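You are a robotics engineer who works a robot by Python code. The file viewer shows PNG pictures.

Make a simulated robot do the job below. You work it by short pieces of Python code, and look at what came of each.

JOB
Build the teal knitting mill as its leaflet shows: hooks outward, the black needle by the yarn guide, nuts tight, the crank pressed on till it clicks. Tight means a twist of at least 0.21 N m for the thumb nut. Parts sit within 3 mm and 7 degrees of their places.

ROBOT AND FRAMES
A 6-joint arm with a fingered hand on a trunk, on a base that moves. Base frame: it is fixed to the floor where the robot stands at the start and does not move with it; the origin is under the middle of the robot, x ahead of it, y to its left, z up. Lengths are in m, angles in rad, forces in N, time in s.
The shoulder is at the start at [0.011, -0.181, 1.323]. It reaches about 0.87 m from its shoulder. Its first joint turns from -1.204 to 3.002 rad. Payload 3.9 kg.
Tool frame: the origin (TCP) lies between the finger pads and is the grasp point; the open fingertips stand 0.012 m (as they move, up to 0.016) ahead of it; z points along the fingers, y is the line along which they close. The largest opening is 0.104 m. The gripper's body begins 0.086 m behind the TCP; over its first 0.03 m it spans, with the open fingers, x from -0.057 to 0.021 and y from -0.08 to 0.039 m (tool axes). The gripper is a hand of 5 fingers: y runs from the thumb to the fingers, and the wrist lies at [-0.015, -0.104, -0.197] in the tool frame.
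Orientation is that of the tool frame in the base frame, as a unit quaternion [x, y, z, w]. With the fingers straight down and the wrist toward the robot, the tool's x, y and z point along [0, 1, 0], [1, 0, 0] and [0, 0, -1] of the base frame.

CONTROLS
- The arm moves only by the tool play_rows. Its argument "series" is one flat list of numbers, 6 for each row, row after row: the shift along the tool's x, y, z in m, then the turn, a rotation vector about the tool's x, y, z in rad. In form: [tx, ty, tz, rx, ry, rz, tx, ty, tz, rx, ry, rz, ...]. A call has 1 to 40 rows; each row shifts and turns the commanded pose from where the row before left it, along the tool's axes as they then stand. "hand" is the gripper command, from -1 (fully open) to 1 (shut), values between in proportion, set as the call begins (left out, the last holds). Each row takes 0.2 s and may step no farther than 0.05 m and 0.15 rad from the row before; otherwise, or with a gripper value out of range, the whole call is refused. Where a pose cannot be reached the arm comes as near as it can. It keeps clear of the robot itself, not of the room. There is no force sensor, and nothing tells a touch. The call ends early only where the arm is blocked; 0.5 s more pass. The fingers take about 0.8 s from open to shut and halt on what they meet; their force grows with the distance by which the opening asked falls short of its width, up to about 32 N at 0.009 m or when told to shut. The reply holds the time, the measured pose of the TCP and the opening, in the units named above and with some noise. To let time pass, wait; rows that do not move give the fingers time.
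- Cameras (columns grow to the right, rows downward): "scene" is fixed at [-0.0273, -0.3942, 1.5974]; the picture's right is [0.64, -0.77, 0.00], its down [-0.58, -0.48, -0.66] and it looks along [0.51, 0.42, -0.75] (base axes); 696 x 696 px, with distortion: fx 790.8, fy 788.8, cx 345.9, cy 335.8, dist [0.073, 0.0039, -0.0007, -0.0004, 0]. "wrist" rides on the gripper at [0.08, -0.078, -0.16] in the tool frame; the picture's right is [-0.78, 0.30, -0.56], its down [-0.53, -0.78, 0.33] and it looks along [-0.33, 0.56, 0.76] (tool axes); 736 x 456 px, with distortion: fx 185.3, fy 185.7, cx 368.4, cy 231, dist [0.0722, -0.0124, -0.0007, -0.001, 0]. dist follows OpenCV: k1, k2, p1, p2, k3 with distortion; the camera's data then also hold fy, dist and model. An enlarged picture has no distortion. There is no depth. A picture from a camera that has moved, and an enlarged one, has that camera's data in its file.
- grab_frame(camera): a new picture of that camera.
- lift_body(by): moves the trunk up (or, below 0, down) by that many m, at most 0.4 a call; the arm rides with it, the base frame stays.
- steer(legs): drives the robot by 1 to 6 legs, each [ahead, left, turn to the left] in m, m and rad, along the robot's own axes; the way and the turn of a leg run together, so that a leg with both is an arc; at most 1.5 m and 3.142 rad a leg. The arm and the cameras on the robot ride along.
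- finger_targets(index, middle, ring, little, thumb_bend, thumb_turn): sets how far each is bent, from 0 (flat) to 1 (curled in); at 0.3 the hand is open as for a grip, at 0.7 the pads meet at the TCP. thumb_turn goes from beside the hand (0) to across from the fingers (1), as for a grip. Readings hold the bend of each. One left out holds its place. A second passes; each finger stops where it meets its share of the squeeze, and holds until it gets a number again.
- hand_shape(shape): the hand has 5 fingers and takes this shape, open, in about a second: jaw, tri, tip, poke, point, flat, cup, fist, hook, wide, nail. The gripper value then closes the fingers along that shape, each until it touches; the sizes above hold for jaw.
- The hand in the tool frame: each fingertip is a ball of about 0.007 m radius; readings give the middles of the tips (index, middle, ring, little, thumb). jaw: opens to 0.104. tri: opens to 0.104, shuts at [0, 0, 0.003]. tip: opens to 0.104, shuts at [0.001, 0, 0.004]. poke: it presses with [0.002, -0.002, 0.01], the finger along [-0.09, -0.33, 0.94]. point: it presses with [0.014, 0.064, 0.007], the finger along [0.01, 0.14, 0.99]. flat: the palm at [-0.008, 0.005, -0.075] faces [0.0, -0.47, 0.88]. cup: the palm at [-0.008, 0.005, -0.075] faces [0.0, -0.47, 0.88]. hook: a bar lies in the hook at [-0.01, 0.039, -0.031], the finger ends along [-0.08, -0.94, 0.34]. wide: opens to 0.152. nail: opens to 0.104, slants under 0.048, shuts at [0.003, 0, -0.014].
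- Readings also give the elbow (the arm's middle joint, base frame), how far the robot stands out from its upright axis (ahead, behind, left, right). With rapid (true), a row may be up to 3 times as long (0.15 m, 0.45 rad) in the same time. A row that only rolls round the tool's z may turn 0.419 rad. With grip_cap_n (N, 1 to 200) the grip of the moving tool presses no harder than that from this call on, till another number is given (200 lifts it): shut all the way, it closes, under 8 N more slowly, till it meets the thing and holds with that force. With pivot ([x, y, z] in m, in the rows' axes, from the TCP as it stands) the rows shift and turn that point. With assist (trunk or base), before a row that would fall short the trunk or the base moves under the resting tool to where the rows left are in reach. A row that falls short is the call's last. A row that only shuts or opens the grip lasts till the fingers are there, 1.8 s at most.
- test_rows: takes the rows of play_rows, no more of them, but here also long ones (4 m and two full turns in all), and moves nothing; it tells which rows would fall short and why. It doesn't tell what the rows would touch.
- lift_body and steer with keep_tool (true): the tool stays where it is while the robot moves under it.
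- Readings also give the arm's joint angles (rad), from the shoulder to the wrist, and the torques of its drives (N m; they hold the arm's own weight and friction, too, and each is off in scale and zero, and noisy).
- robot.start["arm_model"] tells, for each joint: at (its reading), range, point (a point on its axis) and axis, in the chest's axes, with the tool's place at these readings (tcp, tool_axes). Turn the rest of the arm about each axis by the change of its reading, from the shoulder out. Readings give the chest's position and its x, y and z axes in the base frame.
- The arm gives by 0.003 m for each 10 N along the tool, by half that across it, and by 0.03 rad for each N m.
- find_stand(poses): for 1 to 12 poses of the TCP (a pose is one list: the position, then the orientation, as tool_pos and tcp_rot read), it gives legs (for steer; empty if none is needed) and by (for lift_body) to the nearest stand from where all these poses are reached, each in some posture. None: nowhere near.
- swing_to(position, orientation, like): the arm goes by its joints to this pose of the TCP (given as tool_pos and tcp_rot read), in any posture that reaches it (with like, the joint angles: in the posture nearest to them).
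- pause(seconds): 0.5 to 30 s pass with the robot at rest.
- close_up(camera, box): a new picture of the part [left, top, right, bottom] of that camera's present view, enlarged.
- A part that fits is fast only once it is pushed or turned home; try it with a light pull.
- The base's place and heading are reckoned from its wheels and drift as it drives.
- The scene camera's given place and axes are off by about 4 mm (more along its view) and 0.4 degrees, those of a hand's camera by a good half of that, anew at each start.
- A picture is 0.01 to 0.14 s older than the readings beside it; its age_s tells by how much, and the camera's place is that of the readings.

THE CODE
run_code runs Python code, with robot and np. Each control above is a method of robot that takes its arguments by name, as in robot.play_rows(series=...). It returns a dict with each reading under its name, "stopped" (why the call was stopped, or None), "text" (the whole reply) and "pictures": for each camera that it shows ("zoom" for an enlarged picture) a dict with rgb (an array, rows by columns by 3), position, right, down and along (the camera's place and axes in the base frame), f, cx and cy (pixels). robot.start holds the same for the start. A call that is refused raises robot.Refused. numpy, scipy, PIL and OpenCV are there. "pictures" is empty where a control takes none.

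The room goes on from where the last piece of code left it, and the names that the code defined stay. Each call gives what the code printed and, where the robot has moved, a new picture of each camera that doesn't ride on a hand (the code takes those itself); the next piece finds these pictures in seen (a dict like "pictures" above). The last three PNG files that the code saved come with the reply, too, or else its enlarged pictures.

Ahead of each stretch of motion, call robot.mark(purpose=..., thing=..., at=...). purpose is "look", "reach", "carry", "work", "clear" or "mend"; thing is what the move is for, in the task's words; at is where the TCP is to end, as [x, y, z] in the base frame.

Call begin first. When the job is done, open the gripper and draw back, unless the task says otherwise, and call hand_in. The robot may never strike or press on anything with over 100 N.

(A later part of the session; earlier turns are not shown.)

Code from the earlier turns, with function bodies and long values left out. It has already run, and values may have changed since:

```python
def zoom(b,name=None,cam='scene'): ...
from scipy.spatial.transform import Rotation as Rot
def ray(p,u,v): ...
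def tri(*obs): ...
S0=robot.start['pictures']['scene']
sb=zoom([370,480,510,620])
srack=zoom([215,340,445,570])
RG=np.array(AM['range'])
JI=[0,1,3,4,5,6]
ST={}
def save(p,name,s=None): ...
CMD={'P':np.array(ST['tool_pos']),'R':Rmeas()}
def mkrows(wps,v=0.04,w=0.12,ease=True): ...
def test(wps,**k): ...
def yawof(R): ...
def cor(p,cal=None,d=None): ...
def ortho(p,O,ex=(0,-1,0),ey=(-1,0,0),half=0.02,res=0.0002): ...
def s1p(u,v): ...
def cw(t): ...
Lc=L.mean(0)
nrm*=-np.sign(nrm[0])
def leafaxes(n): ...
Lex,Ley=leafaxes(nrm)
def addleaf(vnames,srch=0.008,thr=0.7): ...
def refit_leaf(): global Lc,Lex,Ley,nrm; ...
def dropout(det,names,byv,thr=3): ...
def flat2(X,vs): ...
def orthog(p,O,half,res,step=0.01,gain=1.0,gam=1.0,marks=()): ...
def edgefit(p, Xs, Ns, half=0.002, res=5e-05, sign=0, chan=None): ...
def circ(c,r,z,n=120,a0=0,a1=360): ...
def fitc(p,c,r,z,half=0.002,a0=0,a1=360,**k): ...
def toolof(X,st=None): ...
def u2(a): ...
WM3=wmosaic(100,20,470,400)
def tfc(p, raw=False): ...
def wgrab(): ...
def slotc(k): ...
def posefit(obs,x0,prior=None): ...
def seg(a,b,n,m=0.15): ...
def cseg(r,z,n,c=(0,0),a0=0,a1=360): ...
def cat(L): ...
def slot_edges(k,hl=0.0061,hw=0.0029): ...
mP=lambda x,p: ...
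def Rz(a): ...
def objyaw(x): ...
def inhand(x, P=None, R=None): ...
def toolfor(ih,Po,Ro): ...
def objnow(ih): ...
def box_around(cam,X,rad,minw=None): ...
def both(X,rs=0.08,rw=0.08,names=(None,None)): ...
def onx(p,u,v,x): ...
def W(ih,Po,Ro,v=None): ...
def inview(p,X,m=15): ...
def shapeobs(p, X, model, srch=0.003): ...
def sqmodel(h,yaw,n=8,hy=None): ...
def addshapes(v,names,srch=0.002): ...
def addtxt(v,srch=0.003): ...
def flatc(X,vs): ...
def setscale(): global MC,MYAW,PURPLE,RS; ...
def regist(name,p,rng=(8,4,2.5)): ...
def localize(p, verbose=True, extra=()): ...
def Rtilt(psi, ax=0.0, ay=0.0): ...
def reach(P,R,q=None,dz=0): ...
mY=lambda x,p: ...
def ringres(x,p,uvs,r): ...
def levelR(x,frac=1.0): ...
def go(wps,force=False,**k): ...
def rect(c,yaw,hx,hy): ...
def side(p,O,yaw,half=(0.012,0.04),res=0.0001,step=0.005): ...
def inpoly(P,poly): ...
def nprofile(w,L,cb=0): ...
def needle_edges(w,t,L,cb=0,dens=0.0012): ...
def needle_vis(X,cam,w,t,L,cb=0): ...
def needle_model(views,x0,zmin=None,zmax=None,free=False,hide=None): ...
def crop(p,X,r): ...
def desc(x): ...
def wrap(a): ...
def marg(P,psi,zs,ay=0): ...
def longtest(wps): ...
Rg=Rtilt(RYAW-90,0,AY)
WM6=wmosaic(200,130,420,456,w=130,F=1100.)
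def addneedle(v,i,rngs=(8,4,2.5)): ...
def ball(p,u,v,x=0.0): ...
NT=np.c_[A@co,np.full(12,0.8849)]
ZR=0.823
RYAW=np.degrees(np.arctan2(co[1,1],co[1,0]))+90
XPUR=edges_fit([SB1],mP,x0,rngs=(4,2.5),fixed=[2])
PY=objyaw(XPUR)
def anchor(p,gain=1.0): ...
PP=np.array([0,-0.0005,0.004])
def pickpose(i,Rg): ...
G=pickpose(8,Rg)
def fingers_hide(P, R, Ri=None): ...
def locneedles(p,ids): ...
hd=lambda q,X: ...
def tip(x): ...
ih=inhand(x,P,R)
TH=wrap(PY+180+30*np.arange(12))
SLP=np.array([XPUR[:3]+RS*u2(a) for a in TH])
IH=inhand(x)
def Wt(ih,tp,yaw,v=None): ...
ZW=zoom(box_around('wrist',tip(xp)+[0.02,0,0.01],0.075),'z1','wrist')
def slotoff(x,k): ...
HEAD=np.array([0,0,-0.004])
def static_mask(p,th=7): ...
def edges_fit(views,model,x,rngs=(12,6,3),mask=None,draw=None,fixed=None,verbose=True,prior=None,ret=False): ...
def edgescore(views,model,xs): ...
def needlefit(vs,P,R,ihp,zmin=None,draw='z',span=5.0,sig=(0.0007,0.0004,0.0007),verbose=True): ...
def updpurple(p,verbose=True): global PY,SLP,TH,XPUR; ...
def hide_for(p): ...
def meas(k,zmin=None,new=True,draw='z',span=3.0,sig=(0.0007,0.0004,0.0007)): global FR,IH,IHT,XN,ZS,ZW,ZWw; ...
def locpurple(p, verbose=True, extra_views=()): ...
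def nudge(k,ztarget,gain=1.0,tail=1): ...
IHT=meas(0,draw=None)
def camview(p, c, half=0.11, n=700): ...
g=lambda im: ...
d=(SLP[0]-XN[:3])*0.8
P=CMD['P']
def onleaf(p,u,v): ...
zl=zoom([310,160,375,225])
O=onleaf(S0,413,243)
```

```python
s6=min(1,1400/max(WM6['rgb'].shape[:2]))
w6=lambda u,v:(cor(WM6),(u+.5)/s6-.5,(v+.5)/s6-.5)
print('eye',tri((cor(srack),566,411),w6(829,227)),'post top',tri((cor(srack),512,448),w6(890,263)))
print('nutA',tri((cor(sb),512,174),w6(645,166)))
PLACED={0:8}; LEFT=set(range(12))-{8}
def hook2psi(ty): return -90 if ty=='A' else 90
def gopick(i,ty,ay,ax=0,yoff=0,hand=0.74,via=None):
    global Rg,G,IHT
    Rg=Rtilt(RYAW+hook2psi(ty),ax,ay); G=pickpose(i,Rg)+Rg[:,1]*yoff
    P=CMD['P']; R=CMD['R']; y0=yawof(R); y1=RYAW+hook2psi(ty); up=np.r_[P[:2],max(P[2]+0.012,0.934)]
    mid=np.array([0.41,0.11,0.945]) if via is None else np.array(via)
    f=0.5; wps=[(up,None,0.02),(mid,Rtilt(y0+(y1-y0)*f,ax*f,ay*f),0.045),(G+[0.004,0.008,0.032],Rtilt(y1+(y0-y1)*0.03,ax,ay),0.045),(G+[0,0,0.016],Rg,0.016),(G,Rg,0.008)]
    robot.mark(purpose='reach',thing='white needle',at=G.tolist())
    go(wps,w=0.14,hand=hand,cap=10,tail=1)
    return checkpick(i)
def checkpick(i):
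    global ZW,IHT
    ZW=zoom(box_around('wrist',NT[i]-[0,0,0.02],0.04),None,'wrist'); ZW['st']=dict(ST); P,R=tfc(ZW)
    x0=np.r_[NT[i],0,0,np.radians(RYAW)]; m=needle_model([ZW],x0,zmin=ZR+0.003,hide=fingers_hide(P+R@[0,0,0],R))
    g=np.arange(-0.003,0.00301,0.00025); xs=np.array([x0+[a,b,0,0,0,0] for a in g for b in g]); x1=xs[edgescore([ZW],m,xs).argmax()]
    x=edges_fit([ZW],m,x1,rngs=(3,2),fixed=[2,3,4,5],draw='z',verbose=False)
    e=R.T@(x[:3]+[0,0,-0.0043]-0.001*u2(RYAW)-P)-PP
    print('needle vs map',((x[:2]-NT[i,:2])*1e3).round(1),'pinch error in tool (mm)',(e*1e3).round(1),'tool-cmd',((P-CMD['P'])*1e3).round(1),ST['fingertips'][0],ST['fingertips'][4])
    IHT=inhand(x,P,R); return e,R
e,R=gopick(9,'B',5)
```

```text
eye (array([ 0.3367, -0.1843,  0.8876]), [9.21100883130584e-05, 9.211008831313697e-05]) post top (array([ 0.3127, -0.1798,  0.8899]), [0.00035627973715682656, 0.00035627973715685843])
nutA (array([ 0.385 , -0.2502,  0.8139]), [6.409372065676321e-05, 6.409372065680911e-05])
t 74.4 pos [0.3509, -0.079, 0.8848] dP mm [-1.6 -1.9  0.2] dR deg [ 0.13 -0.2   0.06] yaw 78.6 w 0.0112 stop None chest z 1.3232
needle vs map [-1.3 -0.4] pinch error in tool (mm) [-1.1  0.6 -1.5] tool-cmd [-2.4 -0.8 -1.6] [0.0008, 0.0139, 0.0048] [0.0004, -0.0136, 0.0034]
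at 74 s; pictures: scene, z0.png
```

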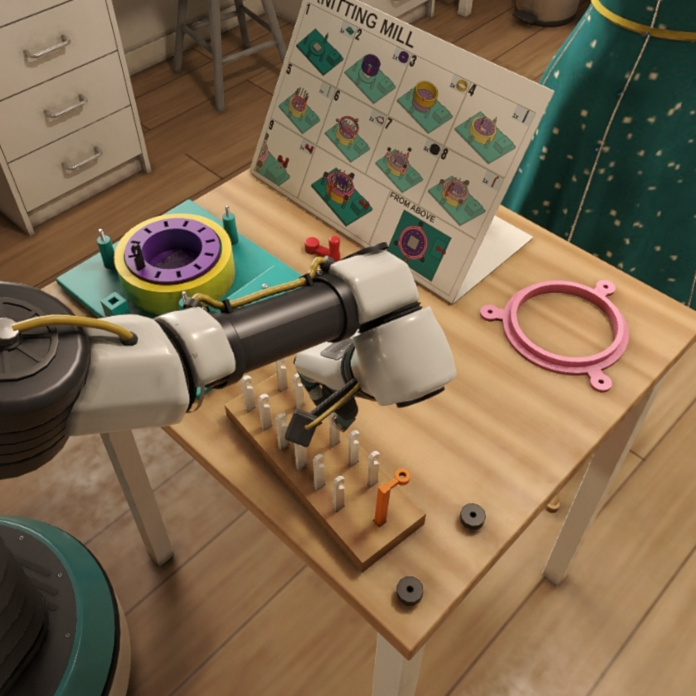

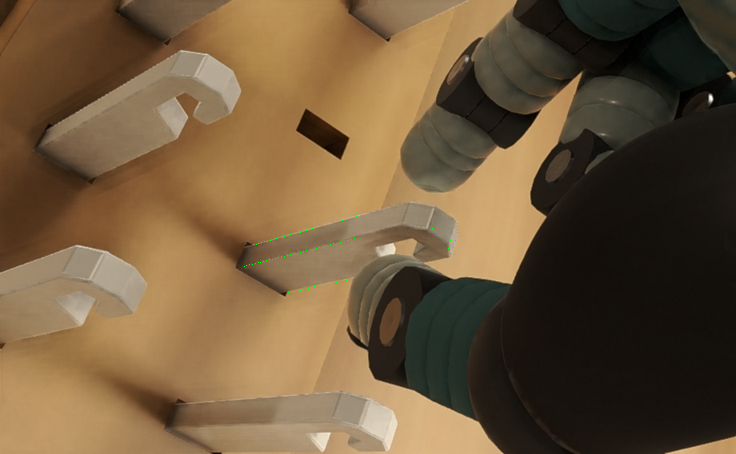

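```python
print(np.degrees(Rot.from_matrix(ih[1]@(Rtilt(-90,0,-5).T).T).as_rotvec()))
SELF=np.radians([2.0,0.3,-4.0])
def closeon(i,e,R):
    global IHT,IH
    c=np.where(np.abs(e)>0.0009,e*0.7,0); c[1]=c[1] if abs(e[1])>0.0015 else 0
    go([(CMD['P']+R@c,None)],hand=1,cap=10,tail=2)
    print(ST['fingertips'][0],ST['fingertips'][4])
    H=IHT[0]+IHT[1]@HEAD-c; H[1]=0.0004; Rn=Rot.from_rotvec(SELF).as_matrix()@IHT[1]; IHT=(H-Rn@HEAD,Rn); IH=IHT
BIAS=np.array([-0.001,0.0003,-0.0007])
def carry(i,k,exit,over=False,h=0.008):
    robot.mark(purpose='carry',thing='white needle',at=(SLP[k]+[0,0,0.053]).tolist())
    P=CMD['P']; y0=RYAW; dy=wrap(TH[k]-y0)
    psi0=yawof(CMD['R'])
    if psi0+dy>135: dy-=360
    if psi0+dy<-135: dy+=360
    tp=np.r_[NT[i,:2],0.8069]; S=SLP[k]-BIAS; zc=0.917 if over else 0.892
    e1=tp+np.r_[exit,0.05]; m1=np.r_[0.6*e1[:2]+0.4*S[:2]+[0.02,0],zc-0.008]; d=(S-m1)[:2]; d/=np.linalg.norm(d); m2=np.r_[S[:2]-d*(0.05 if over else 0.03),zc]
    wps=[(P+[0,0,0.008],None,0.008),(P+[0,0,0.026],None,0.018),Wt(IHT,e1,y0+dy*0.1,0.03),Wt(IHT,m1,y0+dy*0.5,0.045),Wt(IHT,m2,y0+dy*0.92,0.045),Wt(IHT,np.r_[S[:2],zc-0.006],y0+dy,0.025),Wt(IHT,S+[0,0,h+0.004],y0+dy,0.018),Wt(IHT,S+[0,0,h],y0+dy,0.005)]
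    go(wps,w=0.14,tail=1)
    return meas(k,span=6.0,sig=(0.001,0.0006,0.001))
closeon(9,e,R)
IHT=carry(9,6,[0.035,0.005])
```

```text
[ 2.9763  0.519  -6.3134]
t 75.5 pos [0.3516, -0.0776, 0.8862] dP mm [-1.6 -0.3  0.5] dR deg [ 0.14 -0.2  -0.06] yaw 78.5 w 0.0 stop None chest z 1.3232
[0.0027, 0.0058, 0.0052] [0.0013, -0.008, 0.0031]
t 79.7 pos [0.4823, 0.2722, 0.9526] dP mm [-1.6 -0.3  1.4] dR deg [-0.04  0.18  0.02] yaw 82.9 w 0.0 stop None chest z 1.3219
loc [ 0.1 -0.4 -1.2 -0.3  0.9  0.1] inliers 0.84
pos [0.4847 0.2732 0.952 ] yaw -0.07 tilt(x,y) [0.88 1.82] [] ['138/161 med 0.27', '98/164 med 0.27']
tip off (radial,tang,z) mm [-1.07 -2.32  8.75]  lean (radial,tang) deg [0.78 1.86]  yaw err 3.04 | top in hand [-1.4  0.2 -0.9] | tool-cmd [-0.5  0.7 -0.2]
at 80 s; pictures: scene, z0.png, z1.png
```

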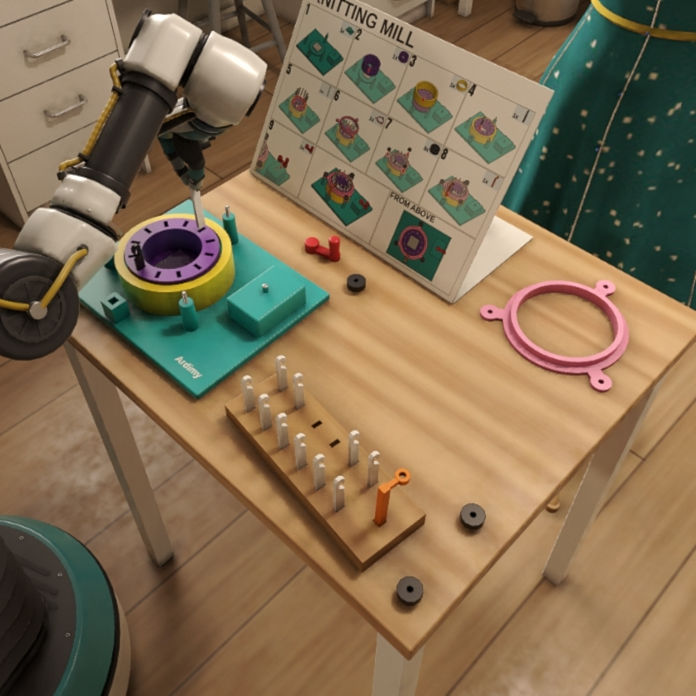

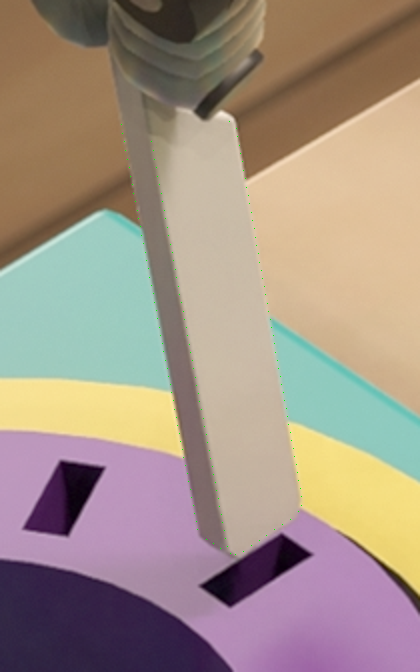

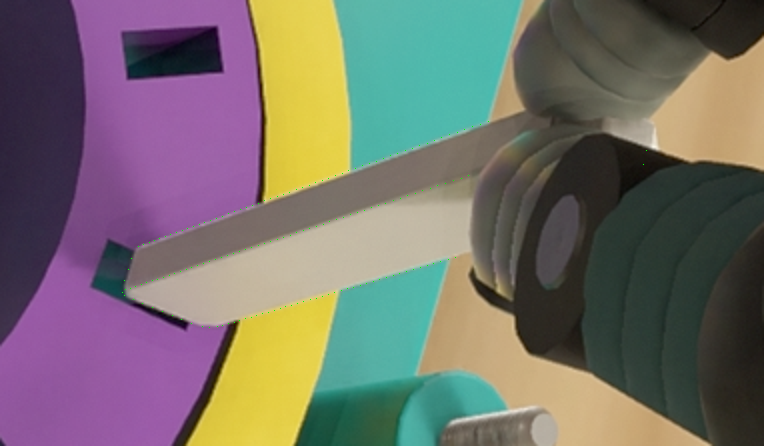

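```python
HIST=[]
def off(k): return Rz(TH[k]).T@(tip(XN)-SLP[k])
def align(k,z=0.0016,gain=0.85,rot=True):
    o=off(k); tgt=SLP[k]+Rz(TH[k])@np.r_[o[:2]*(1-gain),z]
    if rot: P,R=Wt(IH,tgt,TH[k])
    else: P,R=CMD['P']+tgt-tip(XN),CMD['R']
    dz=CMD['P'][2]-P[2]
    go([(P+[0,0,dz*0.45],R,0.004),(P,R,0.002)] if dz>0.003 else [(P,R,0.002)],tail=1)
    ih=meas(k); HIST.append((k,'align',o.copy(),Rz(TH[k]).T@(tgt-SLP[k]),off(k).copy())); return ih
IHT=align(6)
```

```text
t 80.9 pos [0.482, 0.2711, 0.9446] dP mm [-1.7 -0.9  0.6] dR deg [ 0.1   0.13 -0.2 ] yaw 79.6 w 0.0 stop None chest z 1.3219
loc [ 1.  -0.  -0.9  0.4 -0.8  0.7] inliers 0.80
pos [0.4842 0.2721 0.9445] yaw -6.82 tilt(x,y) [ 0.19 -0.75] [] ['127/161 med 0.27', '118/165 med 0.49']
tip off (radial,tang,z) mm [-0.79  0.04  1.24]  lean (radial,tang) deg [ 0.23 -0.74]  yaw err -3.71 | top in hand [-1.3  0.1 -0.7] | tool-cmd [-0.8  0.3 -0.3]
at 81 s; pictures: scene, z0.png, z1.png
```

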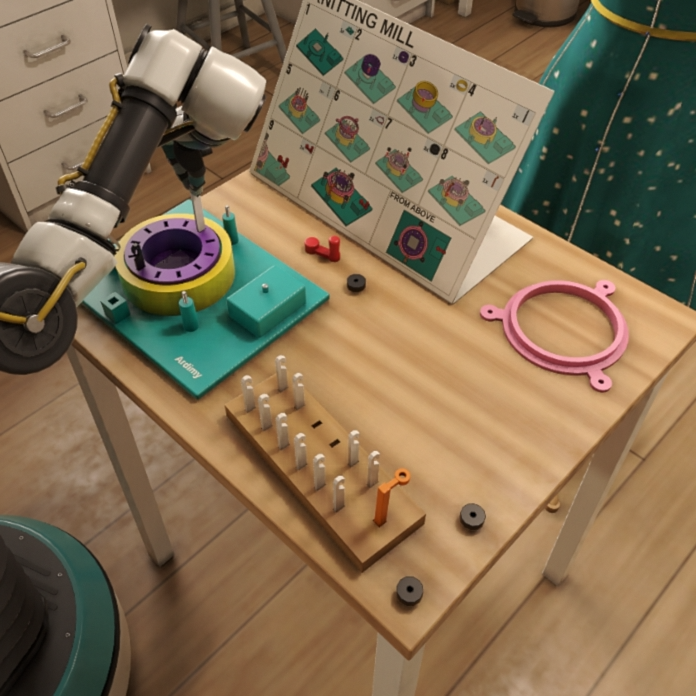

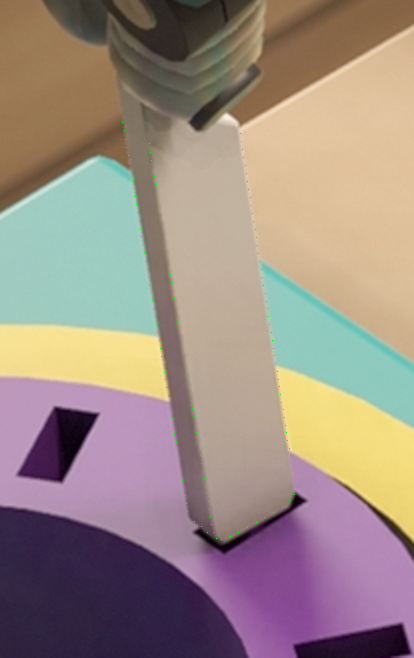

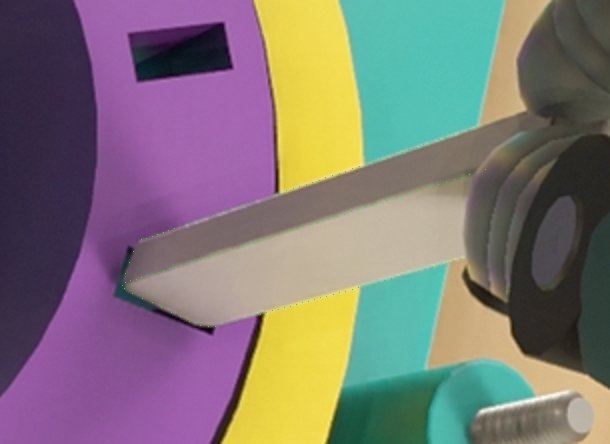

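```python
def enter(k,gain=0.6,depth=0.0035,dyaw=0):
    o=off(k); d=Rz(TH[k])@np.r_[-o[:2]*gain,0]; P=CMD['P']; dz=o[2]+depth; R=Rz(dyaw)@CMD['R']
    go([(P+d+[0,0,-0.0003],R),(P+d+[0,0,-min(dz,o[2]+0.0004)],R,0.001),(P+d+[0,0,-dz],R,0.0017)],tail=1)
    ih=meas(k,zmin=XPUR[2]+0.0015); HIST.append((k,'enter',o.copy(),None,off(k).copy())); return off(k)[2]<-0.0018
ok=enter(6,dyaw=1.0); print(ok)
```

```text
t 82.2 pos [0.4827, 0.2716, 0.9393] dP mm [-1.5 -0.4  0. ] dR deg [ 0.06  0.33 -0.16] yaw 80.7 w 0.0 stop None chest z 1.3219
loc [-0.   0.2 -0.9  1.3  1.6  0.3] inliers 0.81
pos [0.4843 0.2718 0.9393] yaw -6.47 tilt(x,y) [-0.18 -0.97] [] ['102/138 med 0.27', '103/143 med 0.43']
tip off (radial,tang,z) mm [-0.16  0.12 -3.97]  lean (radial,tang) deg [-0.12 -0.98]  yaw err -3.36 | top in hand [-1.2 -0.1 -0.7] | tool-cmd [-0.9  0.2 -0.8]
True
at 82 s; pictures: scene, z0.png, z1.png
```

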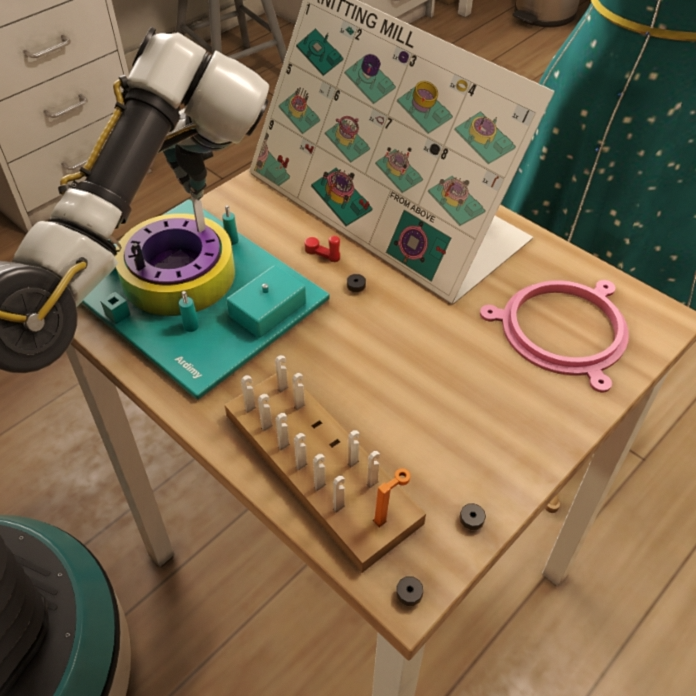

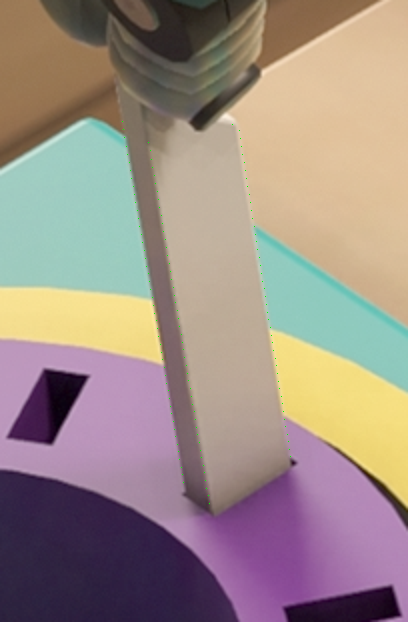

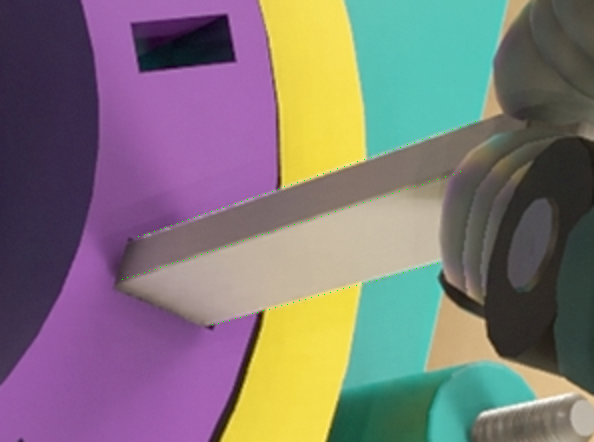

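```python
def seat(k,i,depth):
    d=(SLP[k]-XN[:3])*0.7; d[2]=0; P=CMD['P']; dz=depth+off(k)[2]
    go([(P+d*0.6+[0,0,-0.006],None,0.006),(P+d+[0,0,-dz+0.003],None,0.01),(P+d+[0,0,-dz],None,0.003)],ease=False)
    robot.mark(purpose='clear',thing='white needle',at=(SLP[k]+[0,0,0.07]).tolist())
    go([(CMD['P']+[0,0,0.0002],None)],hand=0.74,tail=2)
    PLACED[k]=i; LEFT.discard(i)
def checkplaced(ks=None,name='z2'):
    Z=zoom(box_around('scene',XPUR[:3]+[0,0,0.018],0.075),name); updpurple(Z,False); out={}
    for k in (ks if ks is not None else PLACED):
        x0=np.r_[SLP[k]+[0,0,0.0408],0,0,np.radians(TH[k])]; m=needle_model([Z],x0,zmin=XPUR[2]+0.012)
        xs=np.array([x0+[0,0,dz,0,0,0] for dz in np.arange(-0.004,0.03,0.0004)]); x1=xs[edgescore([Z],m,xs).argmax()]
        x,fr=edges_fit([Z],m,x1,rngs=(3,2),fixed=[3,4,5],prior=lambda x:(x[:2]-x0[:2])/0.0002,verbose=False,ret=True); out[k]=(round((x[2]-XPUR[2])*1e3,1),round(fr[0],2))
    print('proud (mm, fit)',{k:(float(a),float(b)) for k,(a,b) in out.items()},'cyl',XPUR[:2],round(PY,2)); return out
seat(6,9,0.036)
e,R=gopick(10,'B',6)
checkplaced()
```

```text
t 83.8 pos [0.4843, 0.2722, 0.908] dP mm [-0.1 -0.6  0.7] dR deg [ 0.07  0.44 -0.15] yaw 80.7 w 0.0 stop None chest z 1.3219
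t 85.4 pos [0.4829, 0.2727, 0.9078] dP mm [-1.5 -0.1  0.3] dR deg [ 0.06  0.33 -0.16] yaw 80.7 w 0.015 stop None chest z 1.3219
t 89.2 pos [0.3444, -0.1117, 0.8851] dP mm [-1.3 -1.2  0.5] dR deg [0.02 0.01 0.05] yaw 78.6 w 0.015 stop None chest z 1.3217
needle vs map [-1.3  0.8] pinch error in tool (mm) [ 0.3  1.3 -1.4] tool-cmd [-1.1 -0.6 -1.4] [-0.0001, 0.0145, 0.0036] [-0.0006, -0.0142, 0.0033]
proud (mm, fit) {0: (41.3, 0.68), 6: (40.8, 0.9)} cyl [0.4327 0.2759] -3.1
at 89 s; pictures: scene, z0.png, z2.png
```

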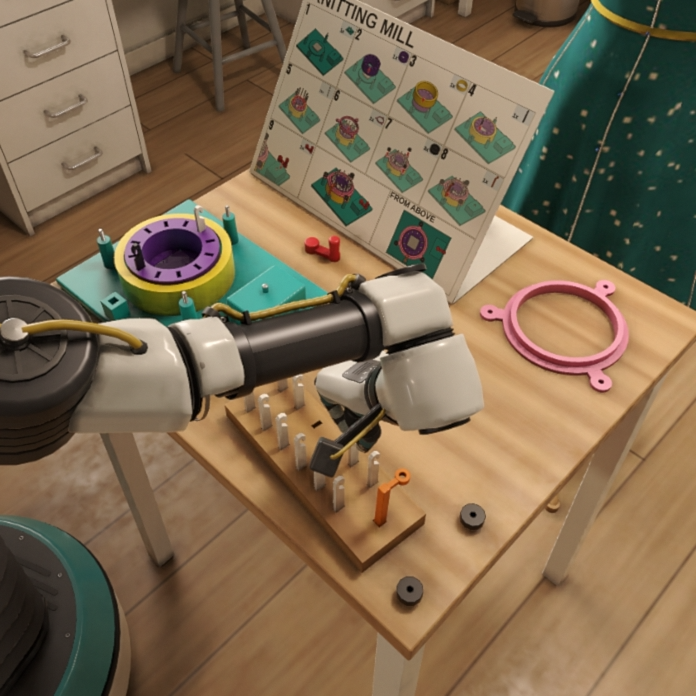

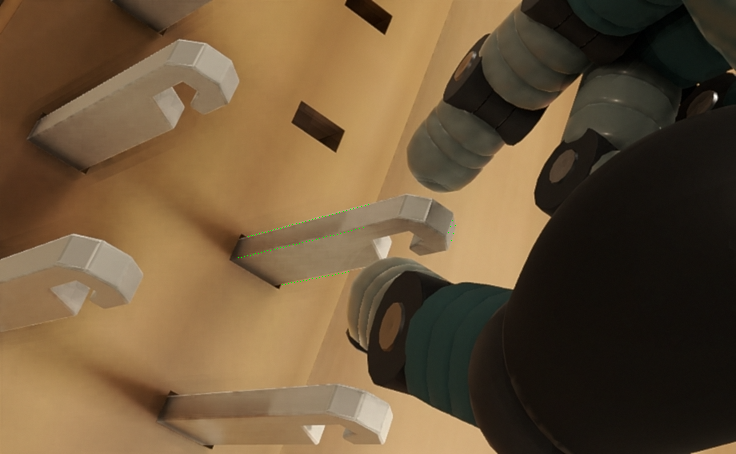

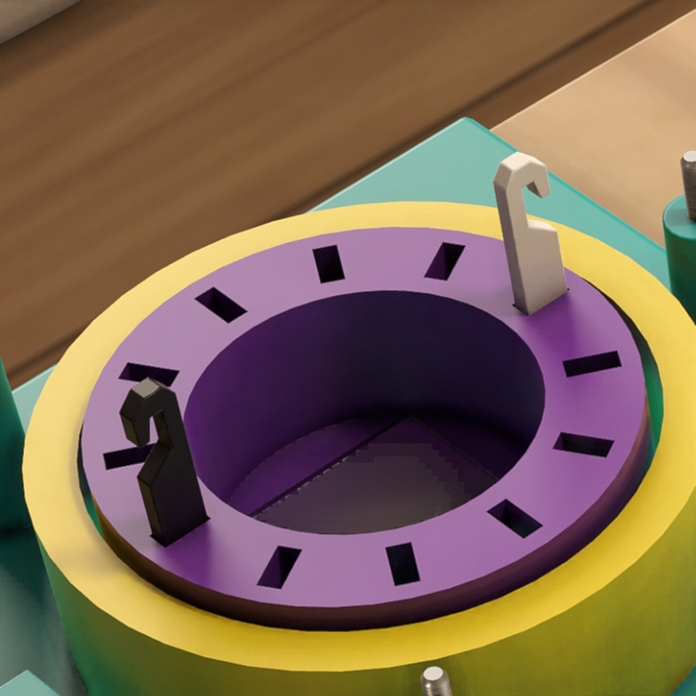

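```python
SELF=np.radians([2.5,0.3,-4.0])
def pickpose(i,Rg): return NT[i]+[0.0006,0.0003,-0.0033]-0.001*u2(RYAW)-Rg@PP
def place(k):
    global IHT
    if min(FR)<0.3 and max(FR)<0.45: raise Exception('poor fit')
    # trust only half of the yaw reading
    global IH,XN
    ye=wrap(objyaw(XN)-TH[k]); IH=(IH[0],CMD['R'].T@Rz(-0.4*ye)@CMD['R']@IH[1])
    IHT=align(k)
    for it in range(3):
        o=off(k)
        if abs(o[1])<0.0009 and abs(o[0])<0.0016: break
        IHT=align(k,z=0.0012,gain=0.65,rot=False)
    else: raise Exception('not aligned')
    return enter(k)
closeon(10,e,R)
IHT=carry(10,5,[0.035,0.005])
print(place(5))
```

```text
t 91.0 pos [0.3441, -0.1107, 0.8863] dP mm [-1.5 -0.2  0.7] dR deg [ 0.14 -0.    0.06] yaw 78.6 w 0.0034 stop None chest z 1.3217
[0.0012, 0.0087, 0.0039] [-0.0005, -0.0069, 0.0024]
t 95.6 pos [0.4743, 0.2442, 0.9522] dP mm [-1.8 -3.1  0.9] dR deg [0.27 0.21 0.13] yaw 53.4 w 0.0034 stop None chest z 1.3226
loc [ 1.1  0.3 -0.5  0.5 -1.5 -0. ] inliers 0.74
pos [0.4775 0.2458 0.9514] yaw -32.69 tilt(x,y) [0.41 0.81] [] ['105/158 med 0.47', '119/162 med 0.33']
tip off (radial,tang,z) mm [ 2.03 -1.99  8.11]  lean (radial,tang) deg [-0.11  0.9 ]  yaw err 0.43 | top in hand [-2.9  1.1 -0.7] | tool-cmd [-1.5 -0.8 -1. ]
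t 96.7 pos [0.4729, 0.2473, 0.9448] dP mm [-2.1 -1.3  0. ] dR deg [ 0.09 -0.08  0.07] yaw 53.1 w 0.0021 stop None chest z 1.3226
loc [ 0.2  0.2 -0.   1.2 -0.9  0.8] inliers 0.73
pos [0.476  0.2468 0.9449] yaw -33.08 tilt(x,y) [0.05 0.26] [] ['83/155 med 0.51', '115/165 med 0.25']
tip off (radial,tang,z) mm [ 0.24 -0.97  1.6 ]  lean (radial,tang) deg [-0.1   0.24]  yaw err 0.04 | top in hand [-3.   0.9 -1.3] | tool-cmd [-1.7 -0.7 -1.6]
t 97.2 pos [0.4736, 0.2481, 0.9453] dP mm [-1.6 -1.1  0.9] dR deg [ 0.2  -0.11  0.08] yaw 53.1 w 0.0022 stop None chest z 1.3226
loc [-0.9  0.4  0.2  2.4  0.8 -0.5] inliers 0.72
pos [0.4765 0.248  0.9449] yaw -32.92 tilt(x,y) [0.03 0.22] [] ['85/157 med 0.48', '119/164 med 0.29']
tip off (radial,tang,z) mm [-0.07  0.27  1.62]  lean (radial,tang) deg [-0.09  0.2 ]  yaw err 0.19 | top in hand [-2.8  0.7 -0.9] | tool-cmd [-1.3 -0.1 -0.7]
t 98.5 pos [0.4725, 0.2471, 0.9422] dP mm [-2.7 -2.   3. ] dR deg [ 0.09 -0.08  0.07] yaw 53.1 w 0.0022 stop None chest z 1.3226
loc [ 0.1 -0.2 -0.7  0.5 -0.1 -0.3] inliers 0.73
pos [0.4762 0.2479 0.9405] yaw -32.97 tilt(x,y) [-0.09  0.22] [] ['79/136 med 0.46', '101/143 med 0.26']
tip off (radial,tang,z) mm [-0.19  0.26 -2.8 ]  lean (radial,tang) deg [-0.19  0.14]  yaw err 0.16 | top in hand [-3.   0.7 -1.3] | tool-cmd [-1.6  0.1 -0.4]
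True
at 99 s; pictures: scene, z0.png, z1.png
```

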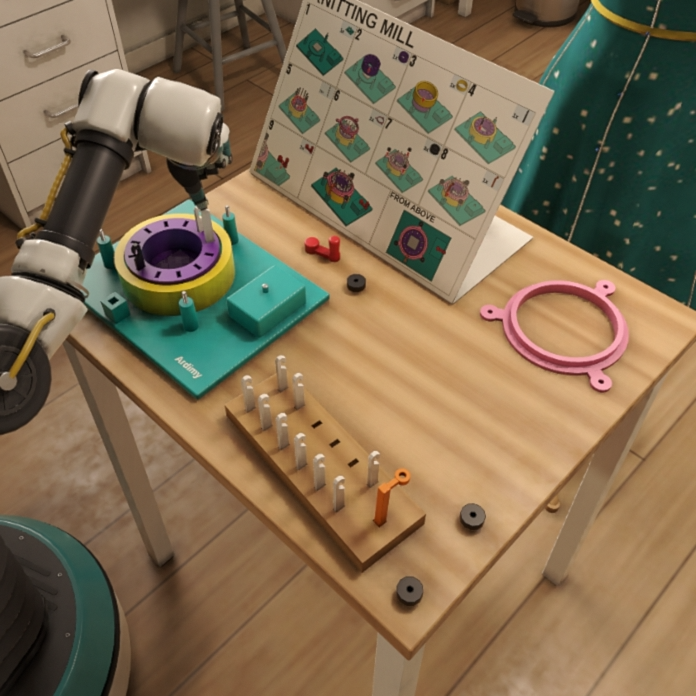

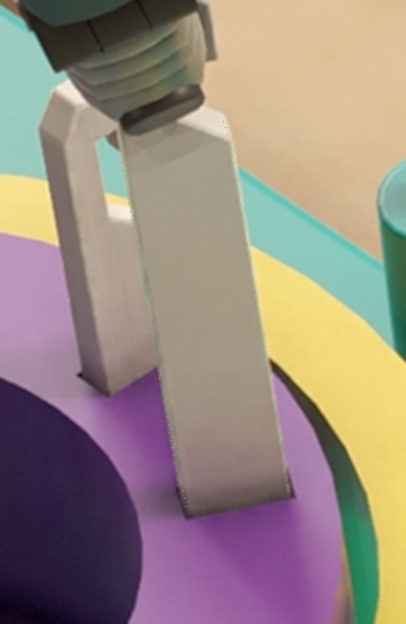

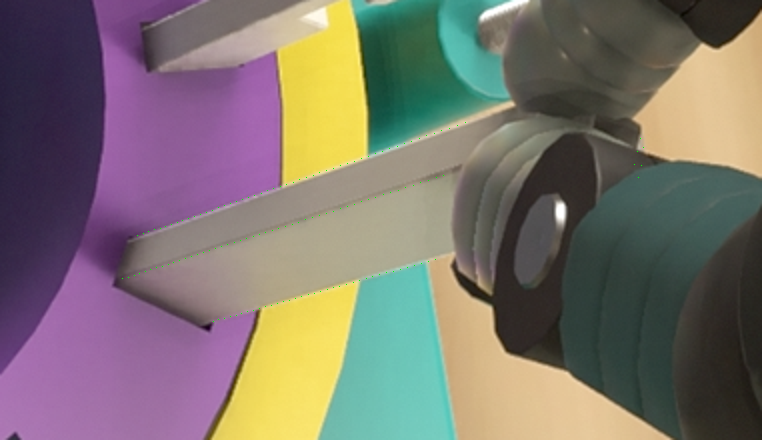

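```python
seat(5,10,0.027)
e,R=gopick(11,'B',12)
checkplaced()
```

```text
t 99.9 pos [0.4719, 0.2485, 0.9152] dP mm [-3.4 -0.1  0.2] dR deg [ 0.2  -0.11  0.08] yaw 53.1 w 0.0022 stop None chest z 1.3226
t 101.7 pos [0.4723, 0.2465, 0.9165] dP mm [-3.  -2.1  1.3] dR deg [ 0.2  -0.11  0.08] yaw 53.1 w 0.0136 stop None chest z 1.3226
Traceback (most recent call last):
  File "code98", line 3, in <module>
    e,R=gopick(11,'B',12)
        ~~~~~~^^^^^^^^^^^
  File "code92", line 15, in gopick
    go(wps,w=0.14,hand=hand,cap=10,tail=1)
    ~~^^^^^^^^^^^^^^^^^^^^^^^^^^^^^^^^^^^^
  File "code55", line 8, in go
    if not t.startswith('every row') and not force: raise Exception('NOT RUN: '+t)
                                                    ^^^^^^^^^^^^^^^^^^^^^^^^^^^^^^
Exception: NOT RUN: would fall short: row 8 (row 8: the arm can't take that pose from this posture; short by 0.023 m and 0.017 rad; another posture of the arm reaches the last pose; with assist the robot looks for a place from which the rows are in reach)
fingertips at the last pose, as now bent (base frame): [[0.339, -0.131, 0.882], [0.334, -0.148, 0.934], [0.348, -0.154, 0.946], [0.356, -0.158, 0.955], [0.334, -0.158, 0.883]]
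at 102 s; pictures: scene
```

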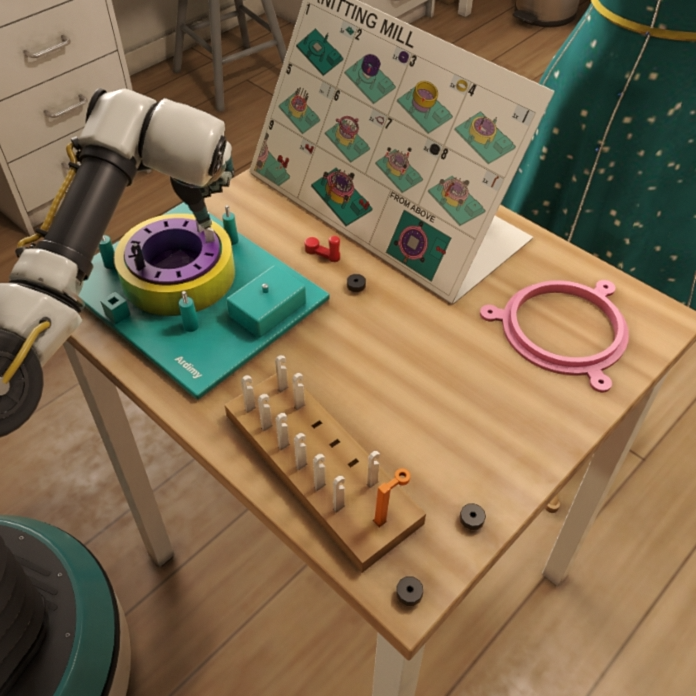

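```python
def jointpath(wps,w=0.14,q=None,P0=None,R0=None):
    sv=dict(CMD)
    if P0 is not None: CMD['P'],CMD['R']=P0,R0
    rows,_,_=mkrows(wps,w=w); P,R=CMD['P'].copy(),CMD['R'].copy(); CMD.update(sv)
    q=np.array(ST['joint angles'])[JI] if q is None else q; out=[q]; oks=[]
    for r in rows:
        P=P+R@r[:3]; R=R@Rot.from_rotvec(r[3:]).as_matrix(); ok,q,m=reach(P,R,q); out.append(q); oks.append(ok)
    return np.array(out),oks
def pickwps(i,ty,ay,via,ax=0,yoff=0,f=0.5,fa=0.5):
    Rg=Rtilt(RYAW+hook2psi(ty),ax,ay); G=pickpose(i,Rg)+Rg[:,1]*yoff
    P=CMD['P']; R=CMD['R']; y0=yawof(R); y1=RYAW+hook2psi(ty); up=np.r_[P[:2],max(P[2]+0.012,0.934)]
    return [(up,None,0.02),(np.array(via),Rtilt(y0+(y1-y0)*f,ax*f,ay*fa),0.045),(G+[0.004,0.008,0.032],Rtilt(y1+(y0-y1)*0.03,ax,ay),0.045),(G+[0,0,0.016],Rg,0.016),(G,Rg,0.008)],G,Rg
for ay,via,f,fa in ((12,[0.41,0.11,0.945],.5,.5),(8,[0.44,0.05,0.94],.8,0.3),(10,[0.44,0.05,0.94],.9,0.)):
    wps,G,Rg=pickwps(11,'B',ay,via,f=f,fa=fa); Q,oks=jointpath(wps); print(ay,via,all(oks),np.abs(np.diff(Q,axis=0)).max().round(2),Q[-1].round(2),test(wps,w=0.14)[1][:60])
    if ay==12: print(Q.round(2))
checkplaced()
```

```text
12 [0.41, 0.11, 0.945] True 0.5 [ 0.03  1.2   0.78  1.97 -1.4  -2.09] would fall short: row 8 (row 8: the arm can't take that pose
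[[ 0.19  0.48  1.77  0.8  -1.28 -0.59]
 [ 0.21  0.51  1.8   0.82 -1.31 -0.56]
 [ 0.14  0.66  1.83  0.99 -1.26 -0.58]
 [ 0.05  0.84  1.84  1.16 -1.18 -0.63]
 [-0.05  1.02  1.84  1.35 -1.07 -0.71]
 [-0.18  1.23  1.82  1.58 -0.92 -0.84]
 [-0.36  1.45  1.73  1.93 -0.74 -1.1 ]
 [-0.56  1.66  1.58  2.43 -0.65 -1.54]
 [-0.72  1.76  1.39  2.81 -0.73 -1.92]
 [-0.6   1.62  1.29  2.62 -0.88 -1.92]
 [-0.43  1.48  1.15  2.43 -1.06 -1.95]
 [-0.2   1.35  0.95  2.22 -1.28 -2.02]
 [-0.13  1.3   0.9   2.15 -1.32 -2.04]
 [-0.06  1.26  0.85  2.07 -1.36 -2.06]
 [-0.02  1.23  0.81  2.02 -1.38 -2.07]
 [ 0.03  1.2   0.78  1.97 -1.4  -2.09]]
8 [0.44, 0.05, 0.94] True 0.2 [ 0.24  1.13  0.64  1.76 -1.53 -2.07] every row is in reach
fingertips at the last pose, as now be
10 [0.44, 0.05, 0.94] True 0.21 [ 0.12  1.17  0.72  1.88 -1.46 -2.07] every row is in reach
fingertips at the last pose, as now be
proud (mm, fit) {0: (41.4, 0.76), 6: (37.6, 0.3), 5: (41.1, 0.52)} cyl [0.4327 0.2759] -3.09
at 102 s; pictures: scene, z2.png
```

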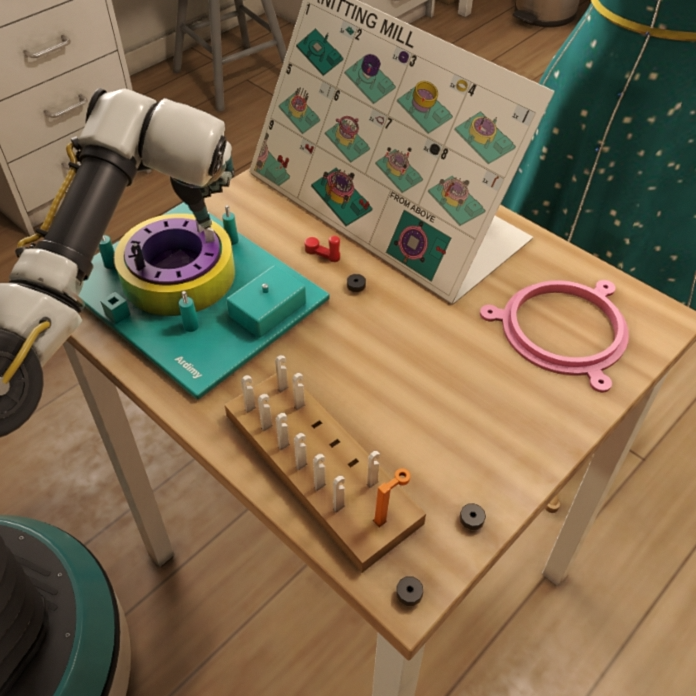

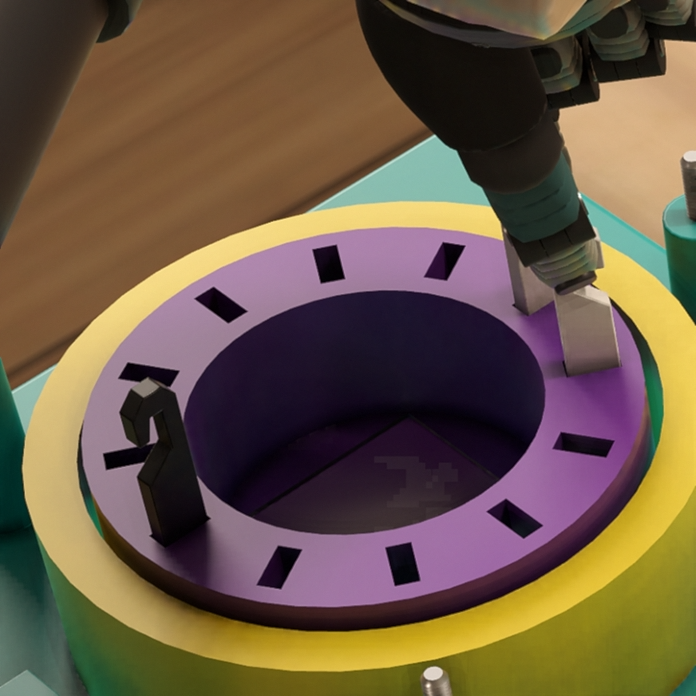

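```python
def bestpath(cands,w=0.14):
    sc_=[]
    for wps in cands:
        Q,oks=jointpath(wps,w); d=np.abs(np.diff(Q,axis=0)); mg=np.minimum(Q-RG[JI,0],RG[JI,1]-Q).min()
        sc_.append((0 if all(oks) else 100)+d.sum()+0.08*len(Q)+8*max(0,d.max()-0.25)+10*max(0,0.08-mg))
    for j in np.argsort(sc_):
        n,t=test(cands[j],w=w)
        if t.startswith('every row') and n<=40: return cands[j]
    raise Exception('no path: '+t)
def gopick(i,ty,ay,ax=0,yoff=0,hand=0.74):
    global Rg,G
    c=[pickwps(i,ty,ay,[x,y,0.94],ax,yoff,f,fa) for x,y in ((0.40,0.12),(0.44,0.07),(0.47,0.08)) for f,fa in ((0.5,0.3),(0.75,0.3),(0.3,0.5))]
    wps=bestpath([x[0] for x in c]); G,Rg=c[0][1:]
    robot.mark(purpose='reach',thing='white needle',at=G.tolist())
    go(wps,w=0.14,hand=hand,cap=10,tail=1)
    return checkpick(i)
def carry(i,k,exit,over=False,h=0.008):
    robot.mark(purpose='carry',thing='white needle',at=(SLP[k]+[0,0,0.053]).tolist())
    P=CMD['P']; y0=RYAW; dy=wrap(TH[k]-y0); psi0=yawof(CMD['R'])
    if psi0+dy>135: dy-=360
    if psi0+dy<-135: dy+=360
    tp=np.r_[NT[i,:2],0.8069]; S=SLP[k]-BIAS; zc=0.917 if over else 0.892; cands=[]
    ex=np.array(exit,float); e1=tp+(ex if len(ex)==3 else np.r_[ex,0.05])
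    for ox in (0.0,0.03,0.06):
        for f0,f in ((0.1,0.5),(0.05,0.3),(0.15,0.65)):
            m1=np.r_[0.6*e1[:2]+0.4*S[:2]+[ox,0],0.9 if over or e1[2]>0.88 else 0.888]; d=(S-m1)[:2]; d/=np.linalg.norm(d); m2=np.r_[S[:2]-d*(0.15 if over else 0.03),zc]
            if over: m1=np.r_[0.7*e1[:2]+0.3*S[:2]+[ox,0],0.9]; d=(S-m1)[:2]; d/=np.linalg.norm(d); m2=np.r_[S[:2]-d*min(0.14,np.linalg.norm((S-m1)[:2])*0.6),zc]
            cands.append([(P+[0,0,0.008],None,0.008),(P+[0,0,0.026],None,0.018),Wt(IHT,e1,y0+dy*f0,0.03),Wt(IHT,m1,y0+dy*f,0.045),Wt(IHT,m2,y0+dy*(0.92 if not over else 0.5*f+0.5),0.045),Wt(IHT,np.r_[S[:2],zc-(0.002 if over else 0.006)],y0+dy,0.04 if over else 0.025),Wt(IHT,S+[0,0,h+0.004],y0+dy,0.018),Wt(IHT,S+[0,0,h],y0+dy,0.005)])
    go(bestpath(cands),w=0.14,tail=1)
    return meas(k,span=6.0,sig=(0.001,0.0006,0.001))
e,R=gopick(11,'B',9)
```

```text
t 105.9 pos [0.3358, -0.1444, 0.887] dP mm [-3.6 -0.9  1.4] dR deg [ 0.1  -0.   -0.08] yaw 78.5 w 0.0136 stop None chest z 1.3216
needle vs map [3.6 2. ] pinch error in tool (mm) [-5.7  4.1  2.1] tool-cmd [-3.6 -1.1  0.2] [0.0011, 0.0136, 0.0042] [-0.0006, -0.0138, 0.0028]
at 106 s; pictures: scene, z0.png
```

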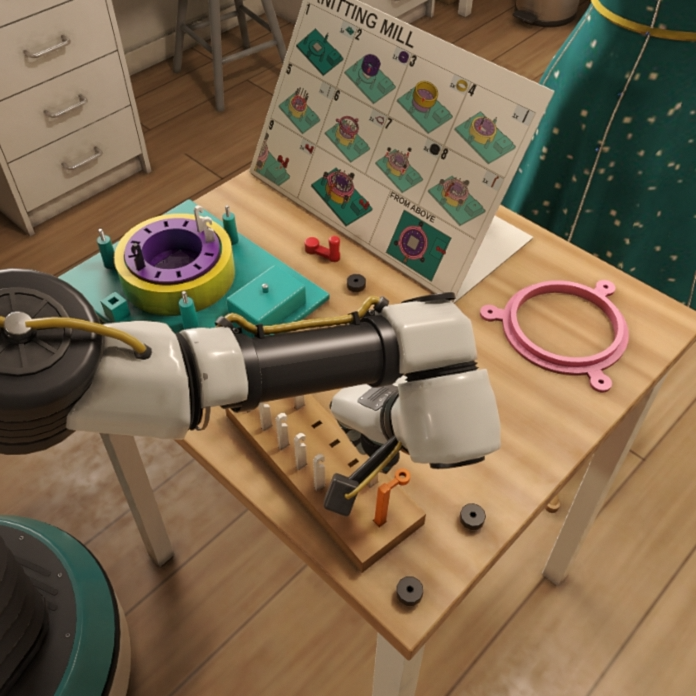

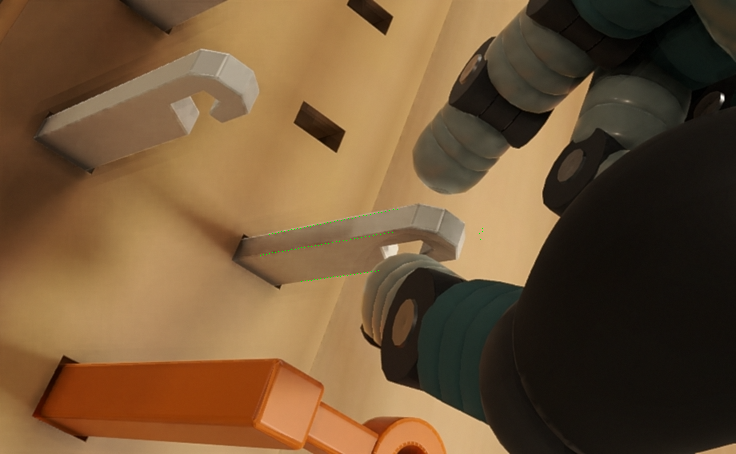

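```python
def open_hide(P,R):
    caps=[((0,-0.014,0.003),(0,-0.026,-0.014),0.0085),((0,-0.026,-0.014),(-0.003,-0.042,-0.05),0.011),((-0.003,-0.042,-0.05),(-0.005,-0.04,-0.09),0.016)]
    def h(q,X):
        c=R.T@(q['position']-P); Y=(X-P)@R; d=c-Y; d/=np.linalg.norm(d,axis=1)[:,None]; Q=Y[:,None]+np.arange(0,0.14,0.002)[None,:,None]*d[:,None]; out=np.zeros(len(X),bool)
        for a,b,r in caps:
            a,b=np.array(a),np.array(b); t=np.clip((Q-a)@(b-a)/((b-a)@(b-a)),0,1); out|=(np.linalg.norm(Q-a-t[...,None]*(b-a),axis=2)<r).any(1)
        return out
    return h
def checkpick(i):
    global ZW,IHT
    ZW=zoom(box_around('wrist',NT[i]-[0,0,0.02],0.04),None,'wrist'); ZW['st']=dict(ST); P,R=tfc(ZW)
    x0=np.r_[NT[i],0,0,np.radians(RYAW)]; m=needle_model([ZW],x0,zmin=ZR+0.003,hide=open_hide(P,R))
    g=np.arange(-0.0025,0.00251,0.00025); xs=np.array([x0+[a,b,0,0,0,0] for a in g for b in g]); x1=xs[edgescore([ZW],m,xs).argmax()]
    x=edges_fit([ZW],m,x1,rngs=(3,2),fixed=[2,3,4,5],draw='z',verbose=False,prior=lambda x:(x[:2]-x0[:2])/0.001)
    e=R.T@(x[:3]+[0,0,-0.0040]-0.001*u2(RYAW)-P)-PP
    print('needle vs map',((x[:2]-NT[i,:2])*1e3).round(1),'pinch error in tool (mm)',(e*1e3).round(1),'tool-cmd',((P-CMD['P'])*1e3).round(1),ST['fingertips'][0],ST['fingertips'][4])
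    IHT=inhand(x,P,R); return e,R
e,R=checkpick(11)
```

```text
needle vs map [-0.5  0.3] pinch error in tool (mm) [-2.1  1.6  1.2] tool-cmd [-3.6 -1.1  0.2] [0.0011, 0.0136, 0.0042] [-0.0006, -0.0138, 0.0028]
at 106 s; pictures: z0.png
```

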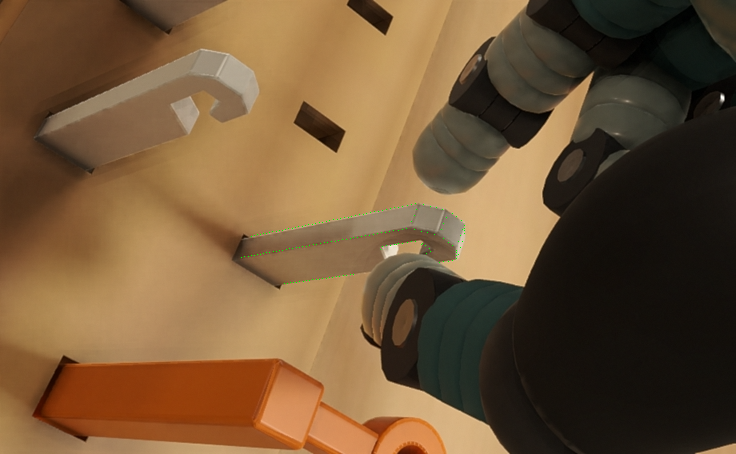

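```python
closeon(11,e,R)
BIAS=np.zeros(3); CMD['P']=CMD['P']+[-0.0018,-0.0002,-0.0006]
IHT=carry(11,4,[0.035,0.008])
print(place(4))
```

```text
t 106.9 pos [0.338, -0.1434, 0.8855] dP mm [-3.1 -0.6  0.6] dR deg [ 0.22  0.1  -0.07] yaw 78.5 w 0.0 stop None chest z 1.3216
[0.0017, 0.0046, 0.0037] [0.0004, -0.0075, 0.0026]
t 111.5 pos [0.4522, 0.2309, 0.954] dP mm [-2.5 -0.4  2.5] dR deg [-0.02 -0.09 -0.03] yaw 23.1 w 0.0 stop None chest z 1.321
loc [ 0.2 -0.8 -0.5 -1.9 -1.3 -0. ] inliers 0.78
pos [0.4553 0.231  0.9526] yaw -61.92 tilt(x,y) [4.86 4.4 ] [] ['117/168 med 0.24', '148/171 med 0.31']
tip off (radial,tang,z) mm [ 0.47 -8.68  9.81]  lean (radial,tang) deg [-1.73  6.32]  yaw err 1.18 | top in hand [-0.6  0.5 -0.5] | tool-cmd [ 0.  -0.1  0.5]
t 112.8 pos [0.4542, 0.2274, 0.9453] dP mm [-0.4 -1.7  1.5] dR deg [ 0.06 -0.06 -0.14] yaw 22.0 w 0.0 stop None chest z 1.321
loc [ 0.2 -0.7 -0.3 -1.3 -1.3 -1.2] inliers 0.76
pos [0.4552 0.2291 0.9443] yaw -62.95 tilt(x,y) [-0.08  0.06] [] ['104/162 med 0.03', '125/171 med 0.27']
tip off (radial,tang,z) mm [-0.18 -0.85  0.99]  lean (radial,tang) deg [-0.09 -0.05]  yaw err 0.17 | top in hand [-0.5  0.4 -0.7] | tool-cmd [ 0.2  0.2 -0.2]
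t 114.1 pos [0.4545, 0.228, 0.9408] dP mm [-0.6 -1.3  1.5] dR deg [-0.   -0.15 -0.14] yaw 22.1 w 0.0 stop None chest z 1.321
loc [ 0.7  0.1 -0.3  1.1 -1.2 -0.6] inliers 0.80
pos [0.4558 0.2289 0.941 ] yaw -63.15 tilt(x,y) [-0.25 -0.1 ] [] ['95/142 med 0.06', '120/150 med 0.27']
tip off (radial,tang,z) mm [ 0.22 -0.15 -2.27]  lean (radial,tang) deg [-0.02 -0.27]  yaw err -0.06 | top in hand [-0.7  0.7 -1. ] | tool-cmd [-0.   0.   0.6]
True
at 114 s; pictures: scene, z0.png, z1.png
```

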